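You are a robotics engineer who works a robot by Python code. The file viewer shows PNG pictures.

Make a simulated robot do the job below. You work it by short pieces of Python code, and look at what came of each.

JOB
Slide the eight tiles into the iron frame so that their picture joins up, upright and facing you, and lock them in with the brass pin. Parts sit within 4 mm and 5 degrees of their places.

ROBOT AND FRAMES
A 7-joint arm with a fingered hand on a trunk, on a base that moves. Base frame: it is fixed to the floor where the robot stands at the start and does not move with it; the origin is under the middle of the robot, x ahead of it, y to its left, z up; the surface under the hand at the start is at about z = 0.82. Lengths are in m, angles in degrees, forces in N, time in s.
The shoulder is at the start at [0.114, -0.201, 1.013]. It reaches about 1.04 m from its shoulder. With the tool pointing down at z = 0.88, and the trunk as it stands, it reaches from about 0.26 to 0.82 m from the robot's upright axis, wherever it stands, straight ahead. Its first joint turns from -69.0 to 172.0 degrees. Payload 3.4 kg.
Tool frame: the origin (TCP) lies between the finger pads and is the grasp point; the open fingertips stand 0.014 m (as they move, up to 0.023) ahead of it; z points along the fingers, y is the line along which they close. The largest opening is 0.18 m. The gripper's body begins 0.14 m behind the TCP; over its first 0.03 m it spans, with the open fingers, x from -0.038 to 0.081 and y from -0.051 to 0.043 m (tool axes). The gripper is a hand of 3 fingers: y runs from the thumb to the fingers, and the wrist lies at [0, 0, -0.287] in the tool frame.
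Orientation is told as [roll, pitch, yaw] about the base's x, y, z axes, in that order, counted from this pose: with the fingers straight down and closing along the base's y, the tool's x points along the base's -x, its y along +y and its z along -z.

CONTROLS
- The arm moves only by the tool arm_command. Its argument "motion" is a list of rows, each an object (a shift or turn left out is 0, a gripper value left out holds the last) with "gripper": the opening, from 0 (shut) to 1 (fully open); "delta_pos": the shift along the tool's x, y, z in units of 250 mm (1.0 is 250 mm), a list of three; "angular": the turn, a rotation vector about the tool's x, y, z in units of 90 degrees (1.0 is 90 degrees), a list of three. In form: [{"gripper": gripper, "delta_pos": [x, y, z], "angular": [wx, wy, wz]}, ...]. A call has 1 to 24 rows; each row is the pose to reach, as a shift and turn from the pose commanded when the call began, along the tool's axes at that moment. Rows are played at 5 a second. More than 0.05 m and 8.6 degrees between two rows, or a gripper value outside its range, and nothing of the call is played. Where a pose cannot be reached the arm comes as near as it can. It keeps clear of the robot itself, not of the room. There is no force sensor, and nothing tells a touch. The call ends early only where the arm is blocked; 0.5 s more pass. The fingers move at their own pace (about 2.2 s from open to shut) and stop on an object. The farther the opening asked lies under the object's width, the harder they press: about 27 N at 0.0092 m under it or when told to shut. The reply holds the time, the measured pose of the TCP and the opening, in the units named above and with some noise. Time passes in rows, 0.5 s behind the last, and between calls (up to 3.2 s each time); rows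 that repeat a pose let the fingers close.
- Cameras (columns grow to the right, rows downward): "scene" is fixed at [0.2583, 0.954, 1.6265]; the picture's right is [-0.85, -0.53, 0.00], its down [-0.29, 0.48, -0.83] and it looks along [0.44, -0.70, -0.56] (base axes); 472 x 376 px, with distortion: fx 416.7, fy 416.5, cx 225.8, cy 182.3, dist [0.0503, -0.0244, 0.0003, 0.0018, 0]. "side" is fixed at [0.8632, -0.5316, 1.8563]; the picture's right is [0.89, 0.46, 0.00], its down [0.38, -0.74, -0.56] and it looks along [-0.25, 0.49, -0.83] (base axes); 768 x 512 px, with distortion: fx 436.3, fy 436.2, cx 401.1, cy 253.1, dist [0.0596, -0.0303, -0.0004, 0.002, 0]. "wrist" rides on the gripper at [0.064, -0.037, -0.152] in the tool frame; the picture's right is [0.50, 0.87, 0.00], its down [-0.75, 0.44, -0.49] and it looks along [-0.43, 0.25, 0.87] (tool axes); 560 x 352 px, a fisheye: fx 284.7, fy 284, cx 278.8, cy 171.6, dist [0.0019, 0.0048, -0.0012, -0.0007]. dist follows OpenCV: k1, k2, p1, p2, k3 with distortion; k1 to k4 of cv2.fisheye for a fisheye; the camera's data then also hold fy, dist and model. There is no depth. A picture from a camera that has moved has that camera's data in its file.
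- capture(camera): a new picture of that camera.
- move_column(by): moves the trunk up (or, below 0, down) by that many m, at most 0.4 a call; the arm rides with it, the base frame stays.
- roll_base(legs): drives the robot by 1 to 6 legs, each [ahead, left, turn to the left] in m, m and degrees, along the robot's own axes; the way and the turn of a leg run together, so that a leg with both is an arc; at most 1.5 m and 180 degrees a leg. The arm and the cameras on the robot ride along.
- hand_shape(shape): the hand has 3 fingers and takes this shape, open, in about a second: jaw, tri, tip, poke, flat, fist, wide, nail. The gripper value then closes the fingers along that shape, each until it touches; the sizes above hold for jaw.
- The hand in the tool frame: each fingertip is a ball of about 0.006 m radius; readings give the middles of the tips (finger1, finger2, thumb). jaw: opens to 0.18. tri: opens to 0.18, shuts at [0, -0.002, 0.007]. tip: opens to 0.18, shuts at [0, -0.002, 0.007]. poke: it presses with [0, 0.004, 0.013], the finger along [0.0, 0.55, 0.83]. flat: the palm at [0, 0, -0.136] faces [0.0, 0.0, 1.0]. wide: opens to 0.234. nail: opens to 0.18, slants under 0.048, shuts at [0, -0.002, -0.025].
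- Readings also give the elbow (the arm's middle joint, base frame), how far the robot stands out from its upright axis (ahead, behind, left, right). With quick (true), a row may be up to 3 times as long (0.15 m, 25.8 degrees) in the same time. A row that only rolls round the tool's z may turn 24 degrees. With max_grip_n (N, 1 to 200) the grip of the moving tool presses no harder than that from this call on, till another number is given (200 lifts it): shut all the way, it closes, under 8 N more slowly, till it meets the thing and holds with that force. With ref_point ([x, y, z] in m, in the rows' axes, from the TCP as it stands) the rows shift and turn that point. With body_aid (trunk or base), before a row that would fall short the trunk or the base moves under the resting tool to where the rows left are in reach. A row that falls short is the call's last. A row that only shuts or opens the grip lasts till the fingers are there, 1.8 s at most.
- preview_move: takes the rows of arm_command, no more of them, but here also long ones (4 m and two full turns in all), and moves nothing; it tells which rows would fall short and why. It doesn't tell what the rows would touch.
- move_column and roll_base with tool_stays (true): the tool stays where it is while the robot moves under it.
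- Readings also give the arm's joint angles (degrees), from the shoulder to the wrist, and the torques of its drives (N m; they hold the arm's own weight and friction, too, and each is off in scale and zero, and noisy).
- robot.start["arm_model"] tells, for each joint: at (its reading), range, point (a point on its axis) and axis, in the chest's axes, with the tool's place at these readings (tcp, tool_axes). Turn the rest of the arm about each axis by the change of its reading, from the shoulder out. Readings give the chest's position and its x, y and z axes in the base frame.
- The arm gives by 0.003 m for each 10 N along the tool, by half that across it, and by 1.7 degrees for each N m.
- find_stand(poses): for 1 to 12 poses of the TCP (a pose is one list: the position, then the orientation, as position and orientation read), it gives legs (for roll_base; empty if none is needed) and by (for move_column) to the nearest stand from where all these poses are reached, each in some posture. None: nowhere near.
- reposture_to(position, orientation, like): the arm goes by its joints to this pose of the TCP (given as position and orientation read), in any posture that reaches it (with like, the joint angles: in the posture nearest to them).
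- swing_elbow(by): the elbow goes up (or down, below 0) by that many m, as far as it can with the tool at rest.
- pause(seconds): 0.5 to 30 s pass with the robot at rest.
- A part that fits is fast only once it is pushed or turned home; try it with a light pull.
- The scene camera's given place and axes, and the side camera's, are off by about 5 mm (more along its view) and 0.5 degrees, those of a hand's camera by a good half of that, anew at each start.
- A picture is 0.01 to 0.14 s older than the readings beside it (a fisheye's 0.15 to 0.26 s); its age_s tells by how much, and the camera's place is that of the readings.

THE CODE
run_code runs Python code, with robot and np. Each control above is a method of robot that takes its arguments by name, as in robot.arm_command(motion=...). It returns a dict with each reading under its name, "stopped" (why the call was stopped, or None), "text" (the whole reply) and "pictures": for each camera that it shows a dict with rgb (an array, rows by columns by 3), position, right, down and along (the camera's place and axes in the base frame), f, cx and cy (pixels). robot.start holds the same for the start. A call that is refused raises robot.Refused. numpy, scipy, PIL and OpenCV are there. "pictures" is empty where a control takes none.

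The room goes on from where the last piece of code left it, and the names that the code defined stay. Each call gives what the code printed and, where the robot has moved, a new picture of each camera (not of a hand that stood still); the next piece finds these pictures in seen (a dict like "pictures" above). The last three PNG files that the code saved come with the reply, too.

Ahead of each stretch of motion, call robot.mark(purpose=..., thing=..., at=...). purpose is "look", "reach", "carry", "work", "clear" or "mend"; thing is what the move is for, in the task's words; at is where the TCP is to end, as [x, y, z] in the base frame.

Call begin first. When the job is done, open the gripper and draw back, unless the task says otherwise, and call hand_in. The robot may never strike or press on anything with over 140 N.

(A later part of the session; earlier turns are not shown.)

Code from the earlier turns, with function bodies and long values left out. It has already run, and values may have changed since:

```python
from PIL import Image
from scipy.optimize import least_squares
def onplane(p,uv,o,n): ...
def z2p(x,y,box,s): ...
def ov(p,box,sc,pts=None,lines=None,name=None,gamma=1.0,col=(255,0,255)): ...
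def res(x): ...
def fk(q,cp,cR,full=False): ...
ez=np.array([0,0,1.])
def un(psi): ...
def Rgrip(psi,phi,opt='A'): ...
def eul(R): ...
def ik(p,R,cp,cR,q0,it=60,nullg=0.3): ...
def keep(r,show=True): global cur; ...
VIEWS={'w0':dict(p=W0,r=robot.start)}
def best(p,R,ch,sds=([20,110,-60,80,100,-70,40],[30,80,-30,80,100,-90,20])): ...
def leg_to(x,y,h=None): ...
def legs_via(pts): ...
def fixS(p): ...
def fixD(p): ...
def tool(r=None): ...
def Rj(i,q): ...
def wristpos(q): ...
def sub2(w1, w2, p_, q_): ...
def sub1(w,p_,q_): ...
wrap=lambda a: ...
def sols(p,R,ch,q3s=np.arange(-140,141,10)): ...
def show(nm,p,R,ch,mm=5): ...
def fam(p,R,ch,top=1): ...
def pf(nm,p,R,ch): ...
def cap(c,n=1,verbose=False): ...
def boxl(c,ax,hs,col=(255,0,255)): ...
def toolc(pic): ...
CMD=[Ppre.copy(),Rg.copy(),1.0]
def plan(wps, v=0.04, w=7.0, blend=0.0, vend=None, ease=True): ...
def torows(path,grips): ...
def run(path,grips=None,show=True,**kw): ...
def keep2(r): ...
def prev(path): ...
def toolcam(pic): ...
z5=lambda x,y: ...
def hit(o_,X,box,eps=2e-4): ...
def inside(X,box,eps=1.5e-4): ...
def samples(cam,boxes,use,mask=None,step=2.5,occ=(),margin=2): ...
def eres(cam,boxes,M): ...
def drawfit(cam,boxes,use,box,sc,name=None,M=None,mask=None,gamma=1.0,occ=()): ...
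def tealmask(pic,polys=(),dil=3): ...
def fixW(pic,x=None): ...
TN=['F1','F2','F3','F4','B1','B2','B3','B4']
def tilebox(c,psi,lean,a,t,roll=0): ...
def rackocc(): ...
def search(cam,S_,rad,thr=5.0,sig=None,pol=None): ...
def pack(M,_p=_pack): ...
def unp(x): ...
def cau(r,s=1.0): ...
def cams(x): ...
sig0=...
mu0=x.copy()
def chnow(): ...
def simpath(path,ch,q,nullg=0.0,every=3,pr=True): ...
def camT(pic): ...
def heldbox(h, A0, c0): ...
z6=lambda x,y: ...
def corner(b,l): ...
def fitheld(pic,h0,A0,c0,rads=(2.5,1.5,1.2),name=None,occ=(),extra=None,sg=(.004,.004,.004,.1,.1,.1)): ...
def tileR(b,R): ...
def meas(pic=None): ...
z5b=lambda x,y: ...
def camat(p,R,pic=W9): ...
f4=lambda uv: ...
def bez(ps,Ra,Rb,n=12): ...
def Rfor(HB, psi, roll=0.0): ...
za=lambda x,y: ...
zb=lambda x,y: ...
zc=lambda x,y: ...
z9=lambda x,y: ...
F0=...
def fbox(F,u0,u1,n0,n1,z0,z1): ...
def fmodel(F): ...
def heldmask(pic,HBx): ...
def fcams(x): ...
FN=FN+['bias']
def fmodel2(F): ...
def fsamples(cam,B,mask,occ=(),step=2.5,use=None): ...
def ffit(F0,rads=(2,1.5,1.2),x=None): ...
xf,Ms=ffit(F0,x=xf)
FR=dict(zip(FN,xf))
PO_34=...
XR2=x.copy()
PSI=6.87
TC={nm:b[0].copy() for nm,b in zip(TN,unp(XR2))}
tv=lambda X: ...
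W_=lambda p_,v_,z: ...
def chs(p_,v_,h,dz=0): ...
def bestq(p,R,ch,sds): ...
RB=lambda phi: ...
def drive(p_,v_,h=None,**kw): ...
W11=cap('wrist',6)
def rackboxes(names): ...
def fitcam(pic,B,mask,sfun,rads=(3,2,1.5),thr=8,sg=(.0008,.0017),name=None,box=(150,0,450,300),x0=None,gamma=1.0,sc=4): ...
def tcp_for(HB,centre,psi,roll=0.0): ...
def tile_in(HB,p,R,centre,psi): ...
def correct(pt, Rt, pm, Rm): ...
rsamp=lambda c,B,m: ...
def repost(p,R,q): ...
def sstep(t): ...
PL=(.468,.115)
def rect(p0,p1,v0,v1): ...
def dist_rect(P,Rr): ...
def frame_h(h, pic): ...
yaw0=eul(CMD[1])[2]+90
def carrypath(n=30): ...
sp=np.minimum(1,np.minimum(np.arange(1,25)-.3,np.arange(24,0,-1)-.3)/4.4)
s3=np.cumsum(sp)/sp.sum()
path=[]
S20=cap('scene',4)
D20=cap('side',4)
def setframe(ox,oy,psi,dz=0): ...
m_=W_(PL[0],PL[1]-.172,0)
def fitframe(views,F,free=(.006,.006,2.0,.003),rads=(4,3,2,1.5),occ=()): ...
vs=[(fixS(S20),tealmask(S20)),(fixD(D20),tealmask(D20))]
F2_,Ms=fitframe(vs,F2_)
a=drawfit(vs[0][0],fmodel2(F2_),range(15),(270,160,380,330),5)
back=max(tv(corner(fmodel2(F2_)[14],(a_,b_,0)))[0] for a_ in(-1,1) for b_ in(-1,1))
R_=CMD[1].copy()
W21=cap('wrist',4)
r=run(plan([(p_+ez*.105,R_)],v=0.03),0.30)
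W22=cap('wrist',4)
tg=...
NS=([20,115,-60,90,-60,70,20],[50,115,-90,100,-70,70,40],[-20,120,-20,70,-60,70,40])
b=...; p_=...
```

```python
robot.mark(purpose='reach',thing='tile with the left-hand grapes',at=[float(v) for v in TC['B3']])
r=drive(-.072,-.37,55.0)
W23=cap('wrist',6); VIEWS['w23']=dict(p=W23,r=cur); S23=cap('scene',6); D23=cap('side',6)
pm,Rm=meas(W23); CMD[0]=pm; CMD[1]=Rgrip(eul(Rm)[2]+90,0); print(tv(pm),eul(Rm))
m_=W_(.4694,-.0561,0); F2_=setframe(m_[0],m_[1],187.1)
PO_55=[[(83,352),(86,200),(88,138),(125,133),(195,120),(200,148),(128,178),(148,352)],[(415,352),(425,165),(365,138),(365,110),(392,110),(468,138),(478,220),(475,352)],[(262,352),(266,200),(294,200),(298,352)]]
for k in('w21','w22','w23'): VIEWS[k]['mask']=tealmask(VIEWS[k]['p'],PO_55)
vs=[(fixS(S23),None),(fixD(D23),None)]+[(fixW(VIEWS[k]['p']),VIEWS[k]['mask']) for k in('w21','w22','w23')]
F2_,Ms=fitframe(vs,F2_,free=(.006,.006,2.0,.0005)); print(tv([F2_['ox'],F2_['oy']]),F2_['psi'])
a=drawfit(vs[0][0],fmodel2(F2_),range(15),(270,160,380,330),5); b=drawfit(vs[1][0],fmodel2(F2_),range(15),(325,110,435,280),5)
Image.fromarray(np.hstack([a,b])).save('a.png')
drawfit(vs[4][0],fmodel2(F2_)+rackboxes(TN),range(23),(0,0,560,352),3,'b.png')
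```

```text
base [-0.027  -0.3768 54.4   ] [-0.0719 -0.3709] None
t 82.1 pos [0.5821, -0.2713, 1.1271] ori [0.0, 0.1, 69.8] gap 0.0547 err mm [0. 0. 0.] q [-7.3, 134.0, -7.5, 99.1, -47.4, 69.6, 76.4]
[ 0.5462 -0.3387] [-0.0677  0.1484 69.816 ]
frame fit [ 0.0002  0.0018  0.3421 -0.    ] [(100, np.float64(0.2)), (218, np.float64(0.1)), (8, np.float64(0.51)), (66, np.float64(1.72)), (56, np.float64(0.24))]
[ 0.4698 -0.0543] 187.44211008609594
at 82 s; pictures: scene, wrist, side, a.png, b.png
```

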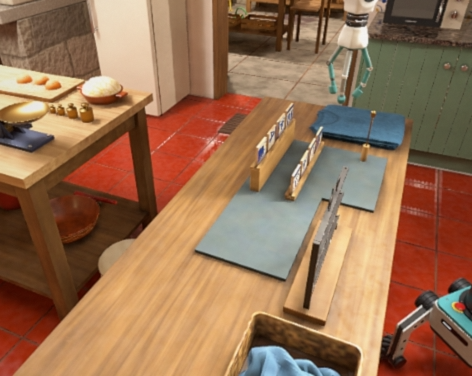

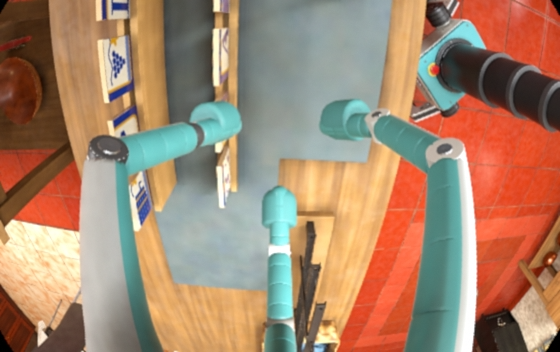

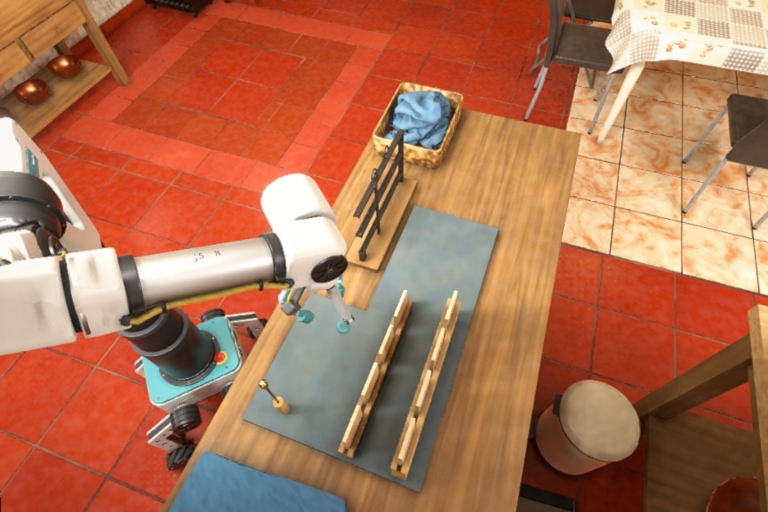

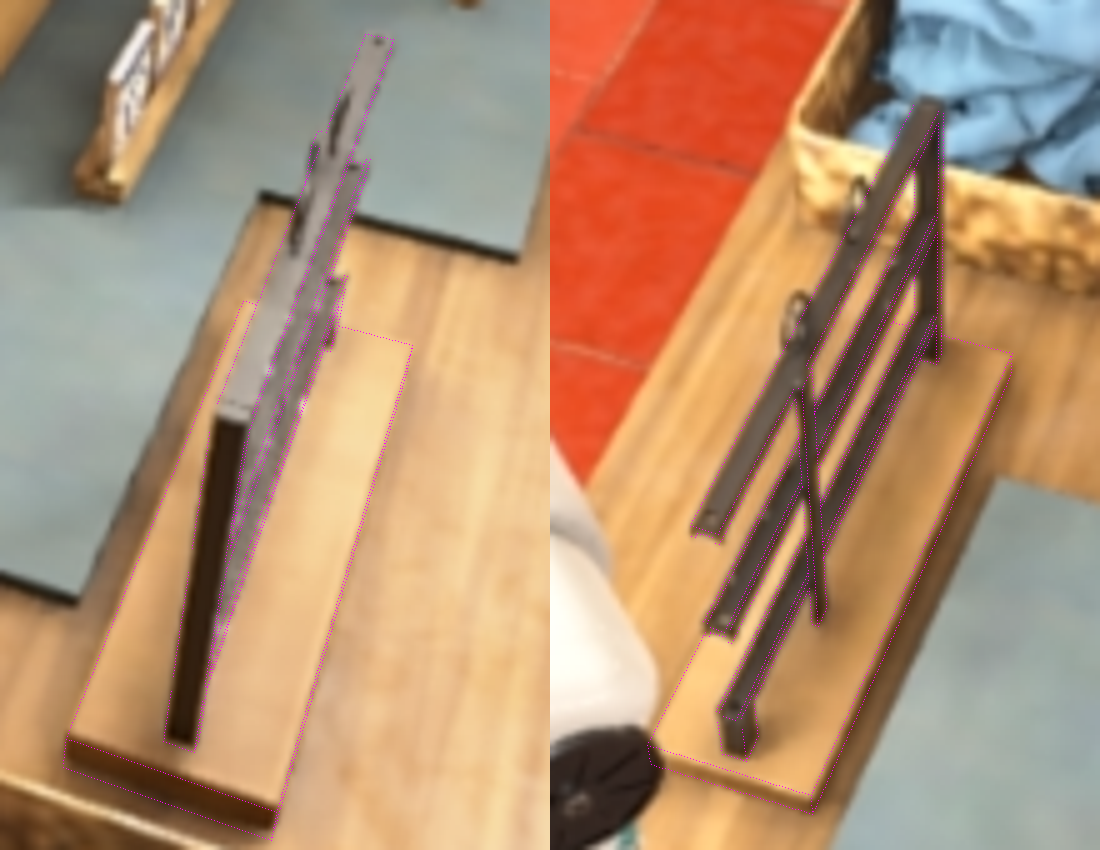

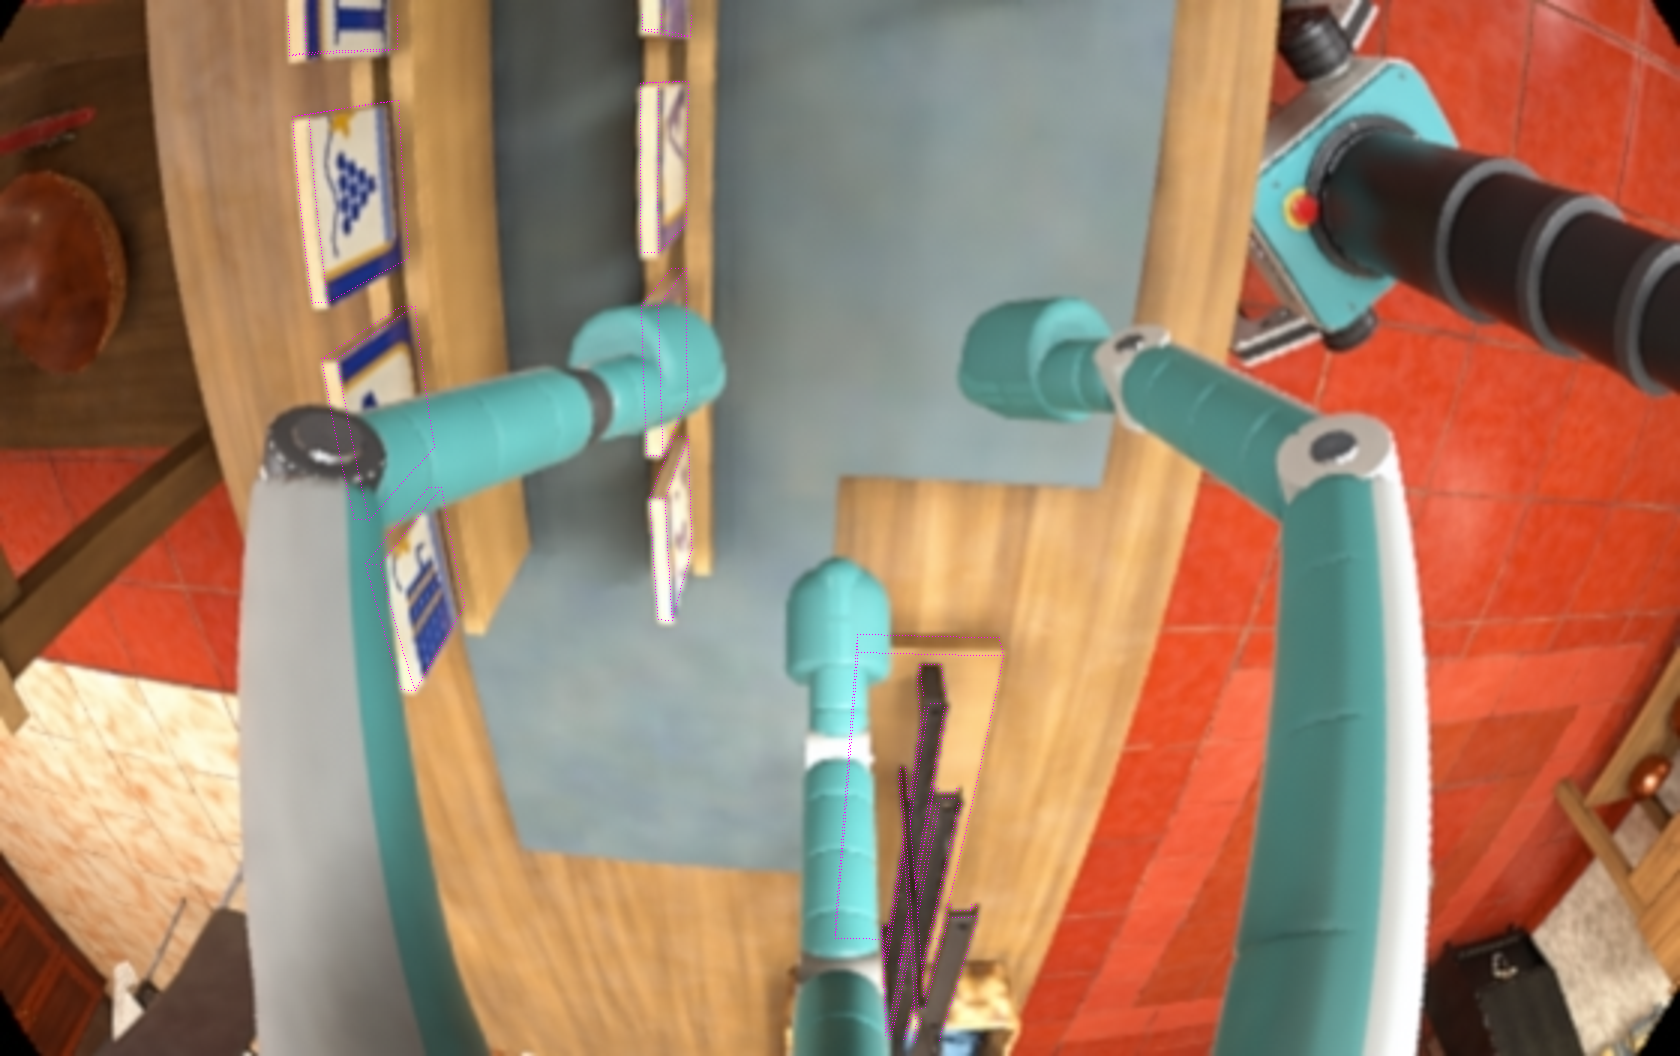

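```python
ct=camT(W11); z7=lambda x,y:z2p(x,y,(200,60),7)
print('thumb distal',onplane(ct,[z7(213,632)],[0,0,0],[1,0,0])*1000)
n1=np.array([0.5,-np.sqrt(.75),0])
print('f1 distal pin (near end)',onplane(ct,[z7(945,520)],n1*.0075,n1)*1000,' link axis',onplane(ct,[z7(920,610),z7(750,620)],[0,0,0],n1)*1000)
print('f1 knuckle',onplane(ct,[(404,160)],n1*.008,n1)*1000)
ov(W11,(255,105,425,235),8,name='a.png')
PS2=PSI+180; u2,n2=un(PS2); R2=Rgrip(PS2,45)
def gpose(t,du=.017,dz=.001,phi=45):
    return TC[t]+u2*du+ez*dz+n2*.0045,Rgrip(PS2,phi)
G,Rg=gpose('B3')
path=plan(bez([CMD[0],G-Rg[:,2]*.17+ez*.02,G-Rg[:,2]*.065],CMD[1],Rg,8),v=.04)
simpath(path+[(G,Rg),(G+ez*.085,Rg),(W_(.6,-.25,1.03),Rg),(W_(.465,-.14,.93),Rg),(W_(.465,-.05,.925),Rg)],chnow(),cur['joint angles'],every=1)
```

```text
thumb distal [[  0.     -27.7727 -26.2609]]
f1 distal pin (near end) [[ 33.4911  10.6758 -29.0125]]  link axis [[ 25.7759  14.8818 -24.4063]
 [ 14.9328   8.6214 -12.8875]]
f1 knuckle [[ 49.102   19.1115 -73.3752]]
   [ 0.596 -0.28   1.126] [ -6. 131.  -9.  97. -48.  70.  73.] m16 e0.0000 [ 0.43 -0.59  1.51]
   [ 0.626 -0.299  1.121] [ -3. 127. -12.  94. -50.  70.  67.] m20 e0.0000 [ 0.43 -0.62  1.49]
   [ 0.656 -0.317  1.114] [  2. 122. -16.  91. -52.  70.  60.] m25 e0.0000 [ 0.44 -0.64  1.46]
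   [ 0.687 -0.334  1.106] [  6. 116. -20.  86. -53.  70.  52.] m31 e0.0000 [ 0.45 -0.66  1.43]
   [ 0.717 -0.35   1.095] [ 12. 111. -24.  81. -53.  71.  44.] m36 e0.0000 [ 0.45 -0.68  1.39]
   [ 0.744 -0.361  1.081] [ 17. 106. -29.  75. -51.  71.  34.] m41 e0.0000 [ 0.46 -0.69  1.36]
   [ 0.766 -0.366  1.065] [ 22. 101. -34.  69. -48.  71.  24.] m44 e0.0000 [ 0.46 -0.69  1.33]
   [ 0.78  -0.364  1.047] [ 25.  98. -39.  64. -43.  71.  15.] m44 e0.0000 [ 0.47 -0.69  1.3 ]
   [ 0.788 -0.356  1.027] [ 27.  94. -43.  60. -38.  70.   6.] m45 e0.0000 [ 0.48 -0.68  1.28]
   [ 0.789 -0.345  1.011] [ 27.  92. -45.  58. -33.  70.  -1.] m45 e0.0000 [ 0.48 -0.68  1.26]
   [ 0.79  -0.341  1.004] [ 27.  90. -46.  57. -31.  70.  -3.] m45 e0.0000 [ 0.48 -0.67  1.26]
   [ 0.784 -0.295  0.958] [ 29.  84. -45.  57. -37.  66.  -1.] m49 e0.0000 [ 0.49 -0.65  1.22]
   [ 0.784 -0.295  1.043] [ 36.  87. -41.  58. -44.  72.   8.] m43 e0.0000 [ 0.49 -0.66  1.24]
   [ 0.626 -0.176  1.03 ] [ 24.  96. -40.  96. -45.  43.  27.] m48 e0.0000 [ 0.47 -0.68  1.29]
   [ 0.478 -0.083  0.93 ] [ 23.  78. -37. 111. -90.  38.  67.] m33 e0.0000 [ 0.49 -0.64  1.18]
   [0.468 0.006 0.925] [  34.   60.  -38.  103. -103.   50.   74.] m41 e0.0000 [ 0.49 -0.55  1.1 ]
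at 82 s; pictures: a.png
```

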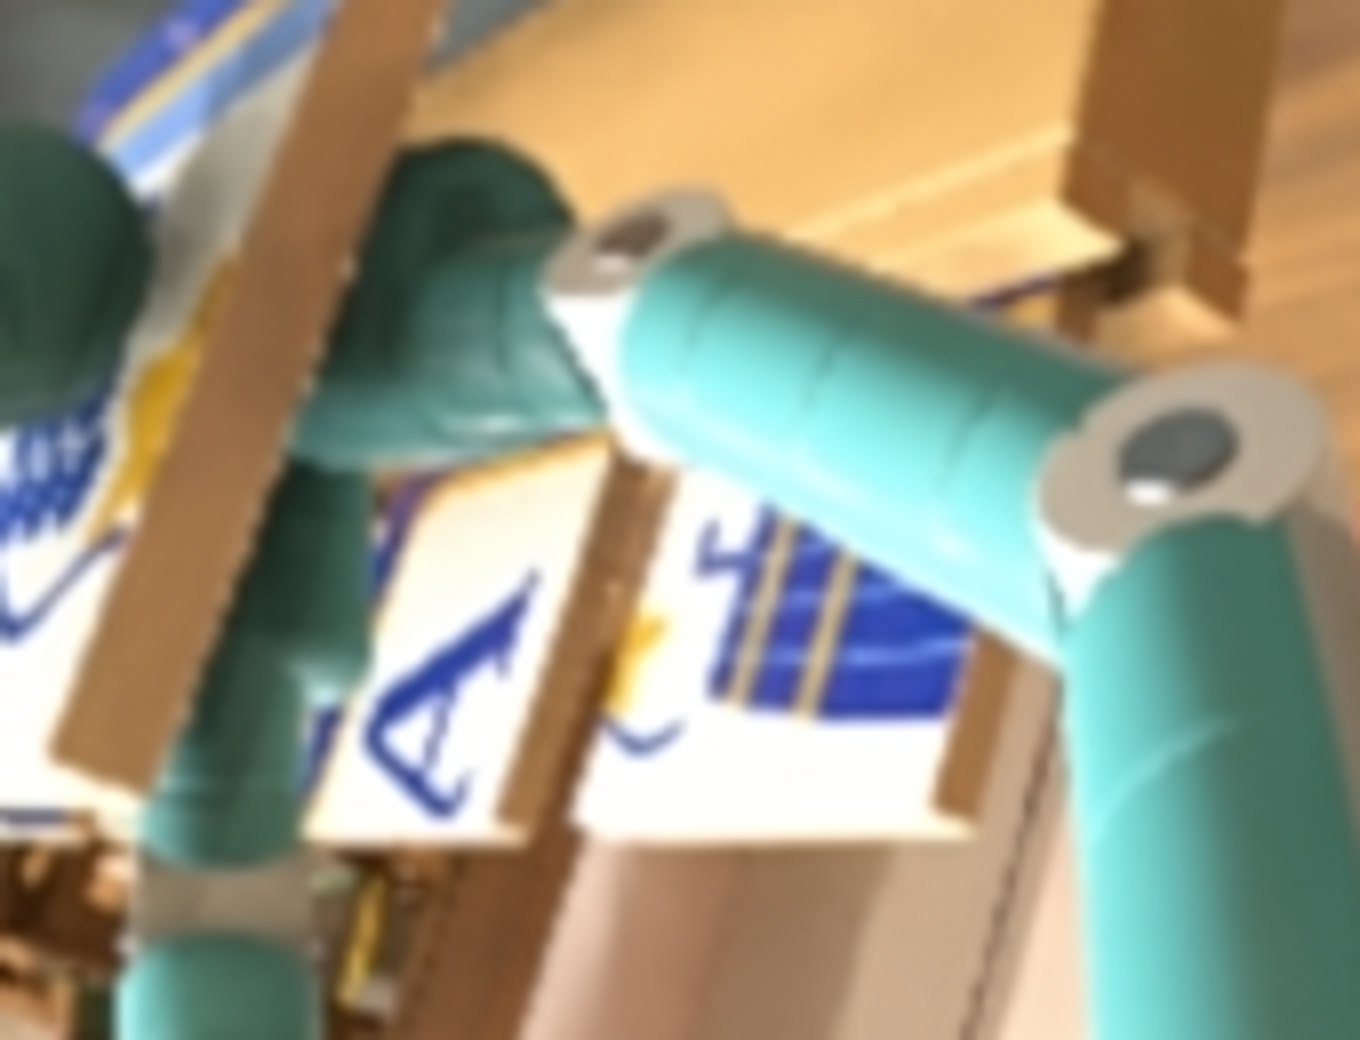

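```python
PIN=W_(.456,-.4774,1.035)
def segd(a,b,x):
    t=np.clip((x-a)@(b-a)/((b-a)@(b-a)),0,1); return np.linalg.norm(a+(b-a)*t-x)
def pinclear(q,ch):
    pp,RR,pts,axs=fk(q,*ch,True); f_end=pts[4]+axs[4]*((pts[5]-pts[4])@axs[4])
    return min(segd(pts[3],f_end,PIN)-.06,segd(f_end,pts[5],PIN)-.055,segd(pts[5],pp-RR[:,2]*.14,PIN)-.055,segd(pts[1],pts[3],PIN)-.07)
def simpath(path,ch,q,every=3,pr=True):
    q=np.array(q,float); worst=999; pc=9; q6=999
    for i,(p,R) in enumerate(path):
        q,e,m,el=ik(p,R,*ch,q,it=14,nullg=0); worst=min(worst,m if e<0.002 else -1); c_=pinclear(q,ch); pc=min(pc,c_); q6=min(q6,abs(q[5]))
        if pr and(i%every==0 or i==len(path)-1): print('  ',np.round(np.r_[tv(p),p[2]],3),np.round(q),'m%.0f e%.4f pin %.3f'%(m,e,c_),np.round(el,2))
    return q,(round(worst),round(pc,3),round(q6))
def line(a,b,n): return bez([a[0],b[0]],a[1],b[1],n)
tour=line((G,Rg),(G+ez*.085,Rg),3)+bez([G+ez*.085,W_(.6,-.3,1.06),W_(.465,-.22,.95),W_(.465,-.13,.92)],Rg,Rg,12)+line((W_(.465,-.13,.92),Rg),(W_(.465,-.02,.92),Rg),3)
for sd_ in([29,84,-45,57,-37,66,-1],[-5,100,-20,57,-20,66,-5],[-30,110,-10,57,-5,66,-10],[70,88,-85,57,-35,70,0],[70,100,-95,57,-20,70,-5],[20,105,-55,57,-10,66,-10]):
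    q,e,m,el=ik(G,Rg,*chnow(),sd_,it=25,nullg=0); qe,w=simpath(tour,chnow(),q,pr=False); print(np.round(q),np.round(el,2),'->',np.round(qe),np.round(fk(qe,*chnow(),True)[2][3],2),w)
```

```text
[ 29.  84. -45.  57. -37.  66.  -1.] [ 0.49 -0.65  1.22] -> [  35.   54.  -36.  100. -107.   54.   74.] [ 0.49 -0.52  1.08] (32, np.float64(-0.009), 26)
[-42. 100.   2.  63.  -7.  58. -14.] [ 0.5  -0.64  1.29] -> [-65. 127.  28. 105. -34.   0.  39.] [ 0.53 -0.45  1.33] (1, np.float64(0.049), 0)
[-39. 102.  -4.  64.  -2.  57. -17.] [ 0.5  -0.63  1.3 ] -> [-65. 127.  27. 107. -18.  -3.  23.] [ 0.53 -0.46  1.33] (1, np.float64(0.034), 1)
[ 65.  86. -89.  58. -29.  63.  -4.] [ 0.49 -0.65  1.24] -> [ 71.  64. -86. 100. -94.  33.  80.] [ 0.53 -0.51  1.2 ] (32, np.float64(0.057), 28)
[ 70.  86. -93.  58. -28.  63.  -4.] [ 0.49 -0.65  1.24] -> [ 75.  64. -91. 100. -93.  31.  80.] [ 0.53 -0.51  1.21] (32, np.float64(0.057), 27)
[ 19.  81. -30.  56. -43.  68.   1.] [ 0.49 -0.65  1.2 ] -> [-65. 127.  27. 105. -31.  -0.  36.] [ 0.53 -0.45  1.34] (1, np.float64(0.046), 0)
at 82 s; pictures: none, as the robot has not moved
```

```python
Ppre=G-Rg[:,2]*.14+ez*.025
qg,_,_,_=ik(G,Rg,*chnow(),[60,86,-82,58,-30,63,-3],it=25,nullg=0)
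qp,w=simpath(line((G,Rg),(Ppre,Rg),6),chnow(),qg,pr=False); print(qg,qp,w)
robot.mark(purpose='reach',thing='tile with the left-hand grapes',at=[float(v) for v in G])
r=repost(Ppre,Rg,qp); print(cur['elbow'])
W24=cap('wrist',6)
pm,Rm,c=fitcam(W24,rackboxes(TN),tealmask(W24,PO_55),rsamp,name='a.png',box=(150,0,520,260)); print((pm-CMD[0])*1000,eul(Rm),eul(CMD[1]))
```

```text
[ 59.7019  86.0275 -82.1587  58.0936 -29.6222  63.0761  -3.7708] [ 67.4522  93.0988 -73.9324  51.1584 -38.8959  82.3173   0.1271] (33, np.float64(0.222), 66)
t 86.1 pos [0.796, -0.3943, 1.0836] ori [0.2, -45.4, 96.5] gap 0.0547 err mm [ 0.1 -0.6  1.3] q [58.6, 95.2, -67.4, 54.3, -36.4, 80.1, 0.2]
[0.4675, -0.693, 1.2787]
cam n 368 med 0.17 corr [ 2.96  1.97 -0.15  0.77 -1.6   0.47] sd [0.16 0.34 0.36 1.   0.94 0.51]
[2.0665 1.1845 1.6006] [ -0.0515 -45.2282  96.6485] [ -0.   -45.    96.87]
at 86 s; pictures: scene, wrist, side, a.png
```

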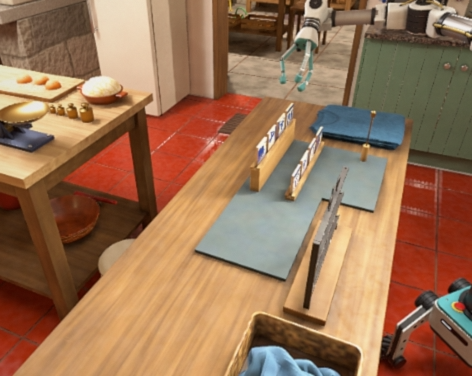

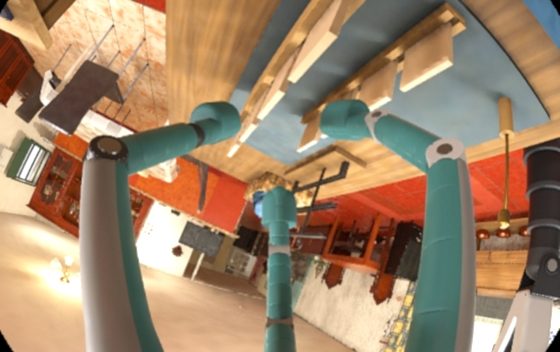

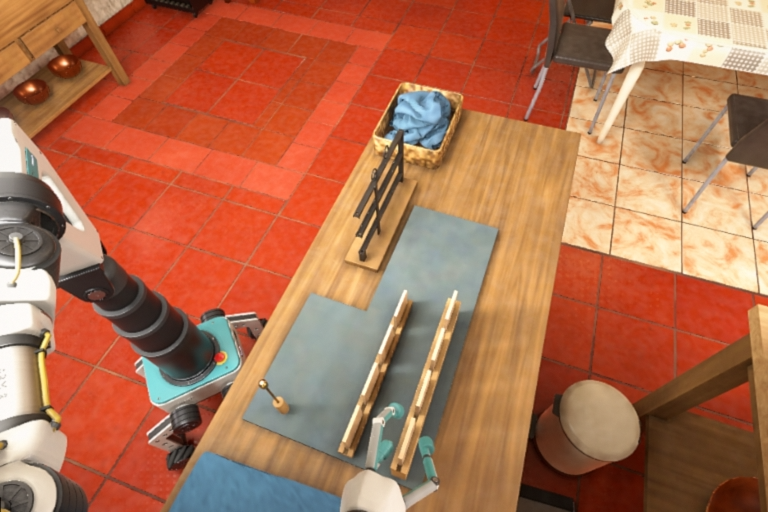

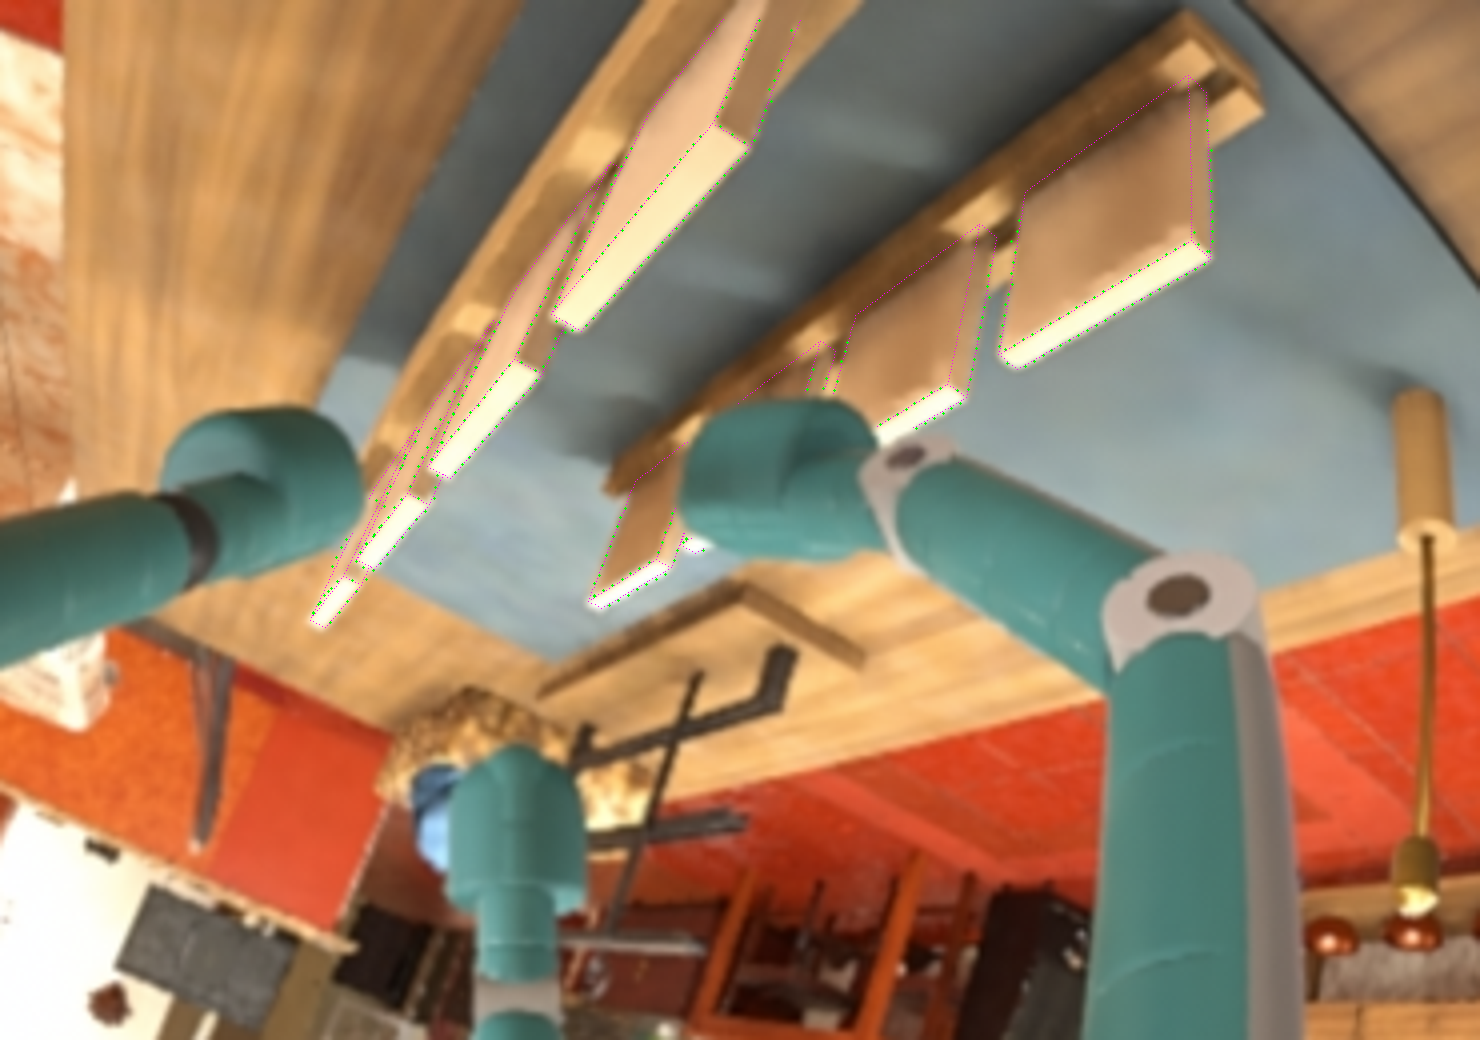

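```python
VIEWS['w24']=dict(p=W24,r=cur,mask=tealmask(W24,PO_55))
WV=('w0','w1','w2','w4','w5','w6','w23','w24')
x=np.r_[XR2,np.zeros(6),0.00296,0.00197,-0.00015,0.00077,-0.0016,0.00047]
sig1=np.r_[sig0[:53],np.tile([.0007]*3+[.0017]*3,8)]; sig1[28]=0.05; mu1=np.r_[mu0,np.zeros(18)]; mu1[28]=0.5
for rad in(2,1.5,1.2):
    B=unp(x); Mt=[pack(search(c,samples(c,B,[i for i in range(8) if not(i==1 and k in('w23','w24'))],m,occ=rackocc()),rad*(1.5 if k in('w5','w6') else 1),8)) for k,c,m in cams(x)]
    def rs(x):
        B=unp(x); return np.concatenate([0.6*cau((eres(c,B,M)+x[28]*M['c'])*M['w']/0.35) for (k,c,m),M in zip(cams(x),Mt)]+[(x-mu1)/sig1])
    o_=least_squares(rs,x,x_scale=sig1,max_nfev=10); x=o_.x
print([ (len(M['b']),round(float(np.median(np.abs(eres(c,unp(x),M)+x[28]*M['c']))),2)) for (k,c,m),M in zip(cams(x),Mt)])
print(x[:6]*1000,x[18:29]*[1000,1000,1,1,1,1,1,1000,1000,1000,1]); print(x[53:].reshape(-1,6)*1000)
print(np.sqrt(np.diag(np.linalg.inv(o_.jac.T@o_.jac)))[:6]*1000)
XR3=x.copy()
for nm,b in zip(TN,unp(x)): print(nm,tv(b[0]),b[0][2],(b[0]-TC[nm])*1000)
```

```text
[(300, 0.16), (237, 0.11), (114, 0.15), (378, 0.18), (594, 0.16), (583, 0.17), (258, 0.2), (353, 0.16), (150, 0.2), (263, 0.11)]
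[ 0.5639 -0.8036  2.8377 -1.6333 -0.7541 -2.5125] [ 73.7445   7.7111   6.8368   0.8814   0.9545   0.6433  -0.1007  97.0673   0.1102 119.8123   0.6288]
[[ 0.4946  0.2117  0.3228  0.2895 -1.1271  0.2724]
 [ 0.1751  0.1377 -0.0156  0.503  -0.467   0.1243]
 [-0.1316  0.2151  0.1137  0.2424  0.2678  1.1174]
 [ 0.0405  0.3674 -0.2388  0.639  -0.0312 -0.8691]
 [-0.2467 -0.4619 -0.0397 -0.0707  1.8906 -0.2943]
 [-0.1502 -0.4061  0.0252 -0.5116 -1.661  -0.3037]
 [-0.9831 -0.7974  0.2316 -0.6196  1.9131 -1.272 ]
 [ 0.8851  0.6373 -0.2883  0.2439 -1.7516  0.2899]]
[0.715  0.5302 0.8305 0.9284 0.8453 1.4518]
F1 [ 0.6267 -0.1771] 0.8813846442947104 [-0.9684 -0.8216 -2.779 ]
F2 [ 0.6267 -0.2735] 0.8813846442947104 [-1.0456 -0.8453 -2.779 ]
F3 [ 0.6265 -0.3714] 0.8813846442947104 [-1.0942 -1.0068 -2.779 ]
F4 [ 0.6262 -0.468 ] 0.8813846442947104 [-1.0309 -1.0512 -2.779 ]
B1 [ 0.7463 -0.1771] 0.95452879228929 [-0.8756 -0.8994 -2.7819]
B2 [ 0.7463 -0.2738] 0.95452879228929 [-0.9592 -0.9437 -2.7819]
B3 [ 0.7464 -0.3708] 0.95452879228929 [-1.0781 -0.886  -2.7819]
B4 [ 0.7464 -0.4682] 0.95452879228929 [-1.0002 -0.9892 -2.7819]
at 86 s; pictures: none, as the robot has not moved
```

```python
WX=XR3[:6].copy(); CAMX=XR3[6:18].copy(); TC={nm:b[0].copy() for nm,b in zip(TN,unp(XR3))}; PSI=6.85; ur,nr=un(PSI); BIAS=0.55; TA,TT=.07375,.00775
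PS2=PSI+180; u2,n2=un(PS2)
def rackocc():
    f=(TC['F1']+TC['F4'])/2; b=(TC['B1']+TC['B4'])/2; A=np.array([ur,nr,ez])
    return [(np.r_[f[:2],TC['F1'][2]-.0445],A,np.array([.195,.0145,.015])),(np.r_[b[:2],TC['B1'][2]-.0795],A,np.array([.195,.0145,.05]))]
x_=xf.copy(); x_[FN.index('z0')]-=.0026; x_[FN.index('zb')]-=.0026; x_[0]-=.001; x_[1]-=.001; F0.update(dict(zip(FN,x_)))
xf,Ms=ffit(F0,x=x_); FR=dict(zip(FN,xf))
F2_=setframe(F2_['ox']-.0005,F2_['oy']-.0005,F2_['psi'])
pm,Rm,c24=fitcam(W24,rackboxes(TN),VIEWS['w24']['mask'],rsamp); print((pm-CMD[0])*1000,eul(Rm))
vs=[(fixS(S23),None),(fixD(D23),None),(fixW(W23),VIEWS['w23']['mask']),(c24,VIEWS['w24']['mask'])]
F2_,Ms=fitframe(vs,F2_,free=(.006,.006,2.0,.0005)); print(tv([F2_['ox'],F2_['oy']]),F2_['psi'],F2_['z0'])
```

```text
2 [(184, 0.1), (510, 0.07), (650, 0.15), (228, 0.17), (396, 0.06), (134, 0.12)]
1.5 [(186, 0.1), (503, 0.06), (623, 0.14), (226, 0.16), (397, 0.06), (133, 0.13)]
1.2 [(186, 0.1), (500, 0.06), (620, 0.14), (226, 0.16), (397, 0.06), (130, 0.12)]
{'ox': (0.7363, 0.0005), 'oy': (0.6794, 0.0005), 'psi': (-6.9045, 0.054), 'z0': (0.8794, 0.0006), 'P': (0.0807, 0.0001), 'tw': (0.0041, 0.0002), 'hl': (0.0036, 0.0002), 'wo': (0.0144, 0.0002), 'tl': (0.002, 0.0003), 'L': (0.3224, 0.0006), 'zb': (0.8405, 0.0007), 'hb': (0.0177, 0.003), 'leg': (0.0172, 0.0002), 'ub': (-0.1062, 0.0002), 'wb': (0.0139, 0.0002), 'tb': (0.0038, 0.0002), 'post': (0.0087, 0.0006), 'bu0': (0.0083, 0.003), 'bu1': (-0.3382, 0.006), 'bw': (0.0486, 0.003), 'hld': (0.0039, 0.0002), 'bias': (0.4013, 0.0827)}
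[[-0.6847  0.3375 -0.0945  0.8295  1.6857  2.1377]
 [ 0.2993 -0.4631  0.1059 -1.0345  0.2041 -0.8482]
 [-0.1369  0.4446  0.8171 -1.1072 -1.5473  0.7055]
 [ 0.5512 -0.3981 -0.7347  1.1125  0.4602  2.0505]
 [-0.1514  1.9216 -1.1697 -0.0035  1.0955 -0.4169]
 [-0.8966 -0.0811  0.0592 -0.5322  0.8331  0.1436]]
cam n 384 med 0.17 corr [ 1.11  0.65 -0.22  0.2  -1.11  0.62] sd [0.16 0.33 0.34 0.99 0.92 0.5 ]
[ 0.1661 -0.1744  1.4742] [ -0.0064 -45.1985  96.6252]
frame fit [ 0.0004 -0.0013 -0.0182  0.0003] [(100, np.float64(0.22)), (218, np.float64(0.09)), (59, np.float64(0.16)), (123, np.float64(0.17))]
[ 0.4695 -0.056 ] 187.4238978925544 0.879709496847003
at 86 s; pictures: none, as the robot has not moved
```

```python
def gpose(t,du=.016,dz=.000,phi=45):
    return TC[t]+u2*du+ez*dz+n2*.004,Rgrip(PS2,phi)
OFF=np.zeros(3)   # true minus commanded, last seen
def mouth(row,u=0.0):
    uu,nn=un(F2_['psi']); return np.array([F2_['ox'],F2_['oy'],F2_['z0']+row*FR['P']+(FR['P']-FR['tw'])/2])+uu*u
def nominal(t,G,Rg,psi=None):
    uu,nn=un(PS2 if psi is None else psi); return np.array([uu,nn,ez])@Rg, Rg.T@(TC[t]-G)
G,Rg=gpose('B3'); OFF=np.array([0,0,.001])
path=plan([(G-Rg[:,2]*.06-OFF,Rg,.03),(G-OFF,Rg,.018)])
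r=run(path,0.19)
Wa=cap('wrist',4); pm,Rm,_=fitcam(Wa,rackboxes(TN),tealmask(Wa,PO_34),rsamp,name='a.png',box=(150,0,520,300)); print((pm-G)*1000,eul(Rm))
```

```text
t 88.6 pos [0.7817, -0.2952, 0.9541] ori [0.1, -44.8, 96.6] gap 0.0335 err mm [-1.6  0.1  0.6] q [51.5, 87.3, -74.0, 60.9, -30.5, 61.4, -3.0]
cam n 505 med 0.24 corr [ 0.09  1.1   0.3  -1.28  9.24  1.69] sd [0.09 0.08 0.06 0.58 0.34 0.38]
[-2.076  -0.6783 -1.3597] [  0.8405 -44.6938  96.2253]
at 89 s; pictures: scene, wrist, side, a.png
```

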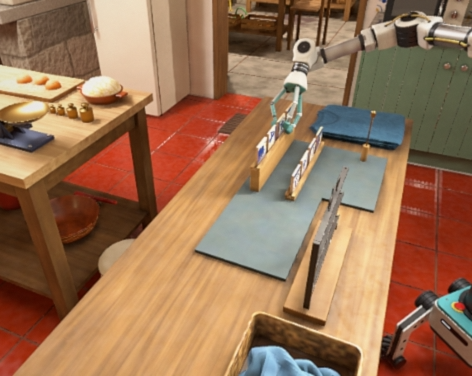

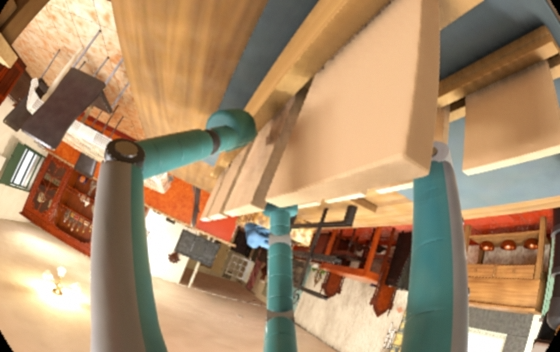

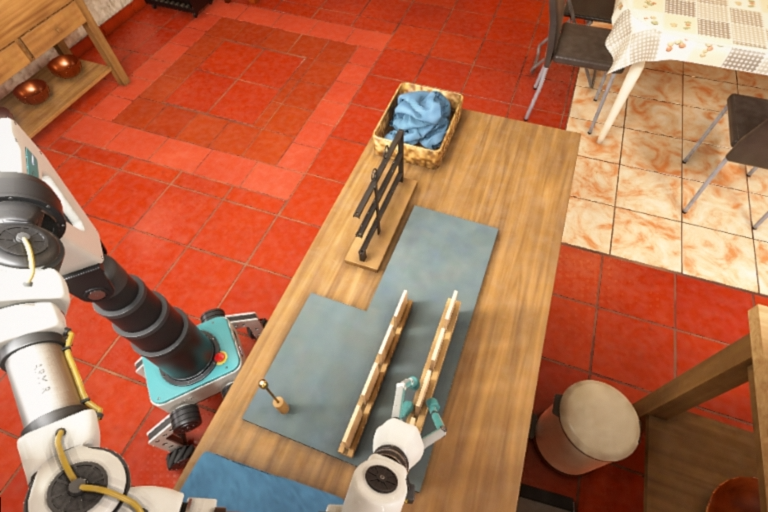

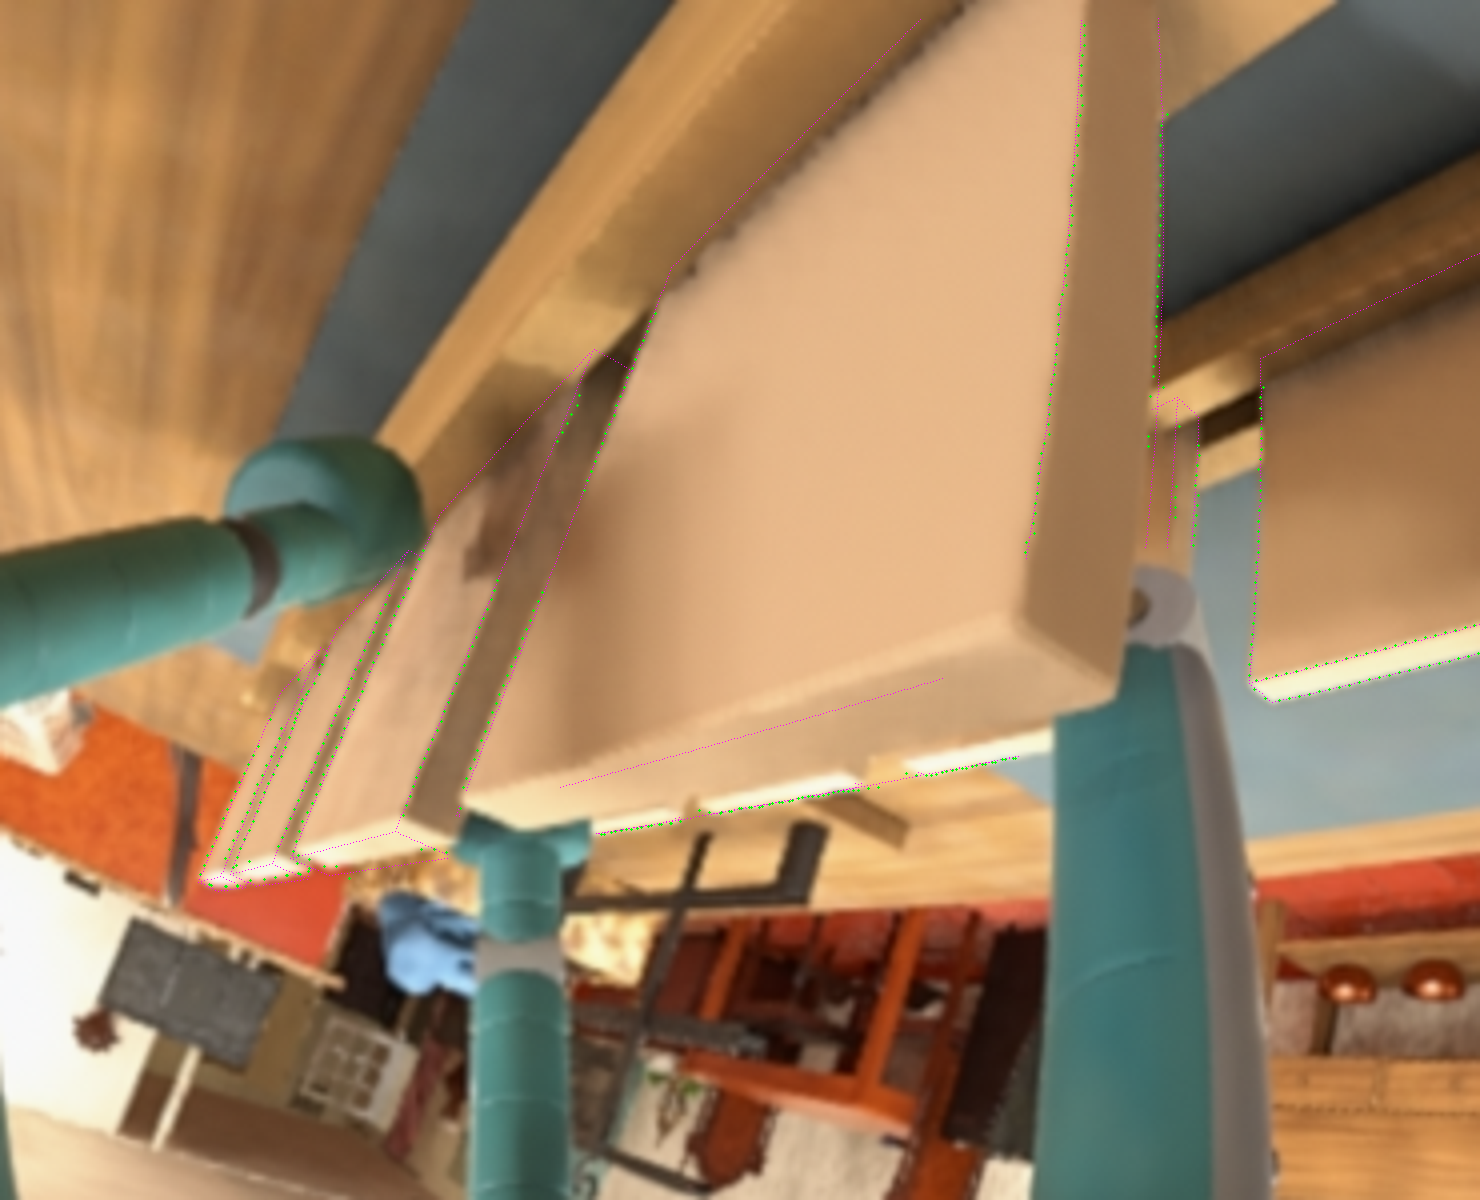

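```python
r=run([(CMD[0].copy(),CMD[1].copy())],0.0); print(r['fingertips'])
robot.mark(purpose='carry',thing='tile with the left-hand grapes',at=[float(v) for v in mouth(0,-.024)])
p_=CMD[0].copy(); mid=W_(.665,-.27,1.0)
path=plan([(p_+ez*.012,Rg,.008)]+[(p,R,.03) for p,R in bez([p_+ez*.012,p_+ez*.05,p_+ez*.05-nr*.07,mid],Rg,Rg,8)])
r=run(path); print(cur['elbow'])
Wb=cap('wrist',10)
A0,c0=nominal('B3',G,Rg)
h,HB=fitheld(Wb,np.zeros(6),A0,c0,rads=(5,4,2.5,1.5,1.2),name='a.png')
```

```text
t 90.3 pos [0.7817, -0.2951, 0.9544] ori [0.1, -44.8, 96.6] gap 0.0064 err mm [-1.6  0.2  0.9] q [51.5, 87.3, -74.0, 60.9, -30.4, 61.3, -2.9]
[[0.0102, 0.0047, 0.007], [-0.0051, 0.0044, 0.0086], [-0.0002, -0.014, 0.0086]]
t 93.4 pos [0.6925, -0.1886, 1.0006] ori [0.4, -45.2, 96.9] gap 0.0081 err mm [0.  0.2 0.6] q [53.9, 88.6, -67.1, 82.3, -45.6, 51.2, 20.1]
[0.4854, -0.6617, 1.2534]
held n 215 med 0.11 shift [-0.09  2.31  5.23] rot [ 2.96  0.67 -2.22] sd [0.1  0.05 0.21 0.06 0.24 0.06]
at 93 s; pictures: scene, wrist, side, a.png
```

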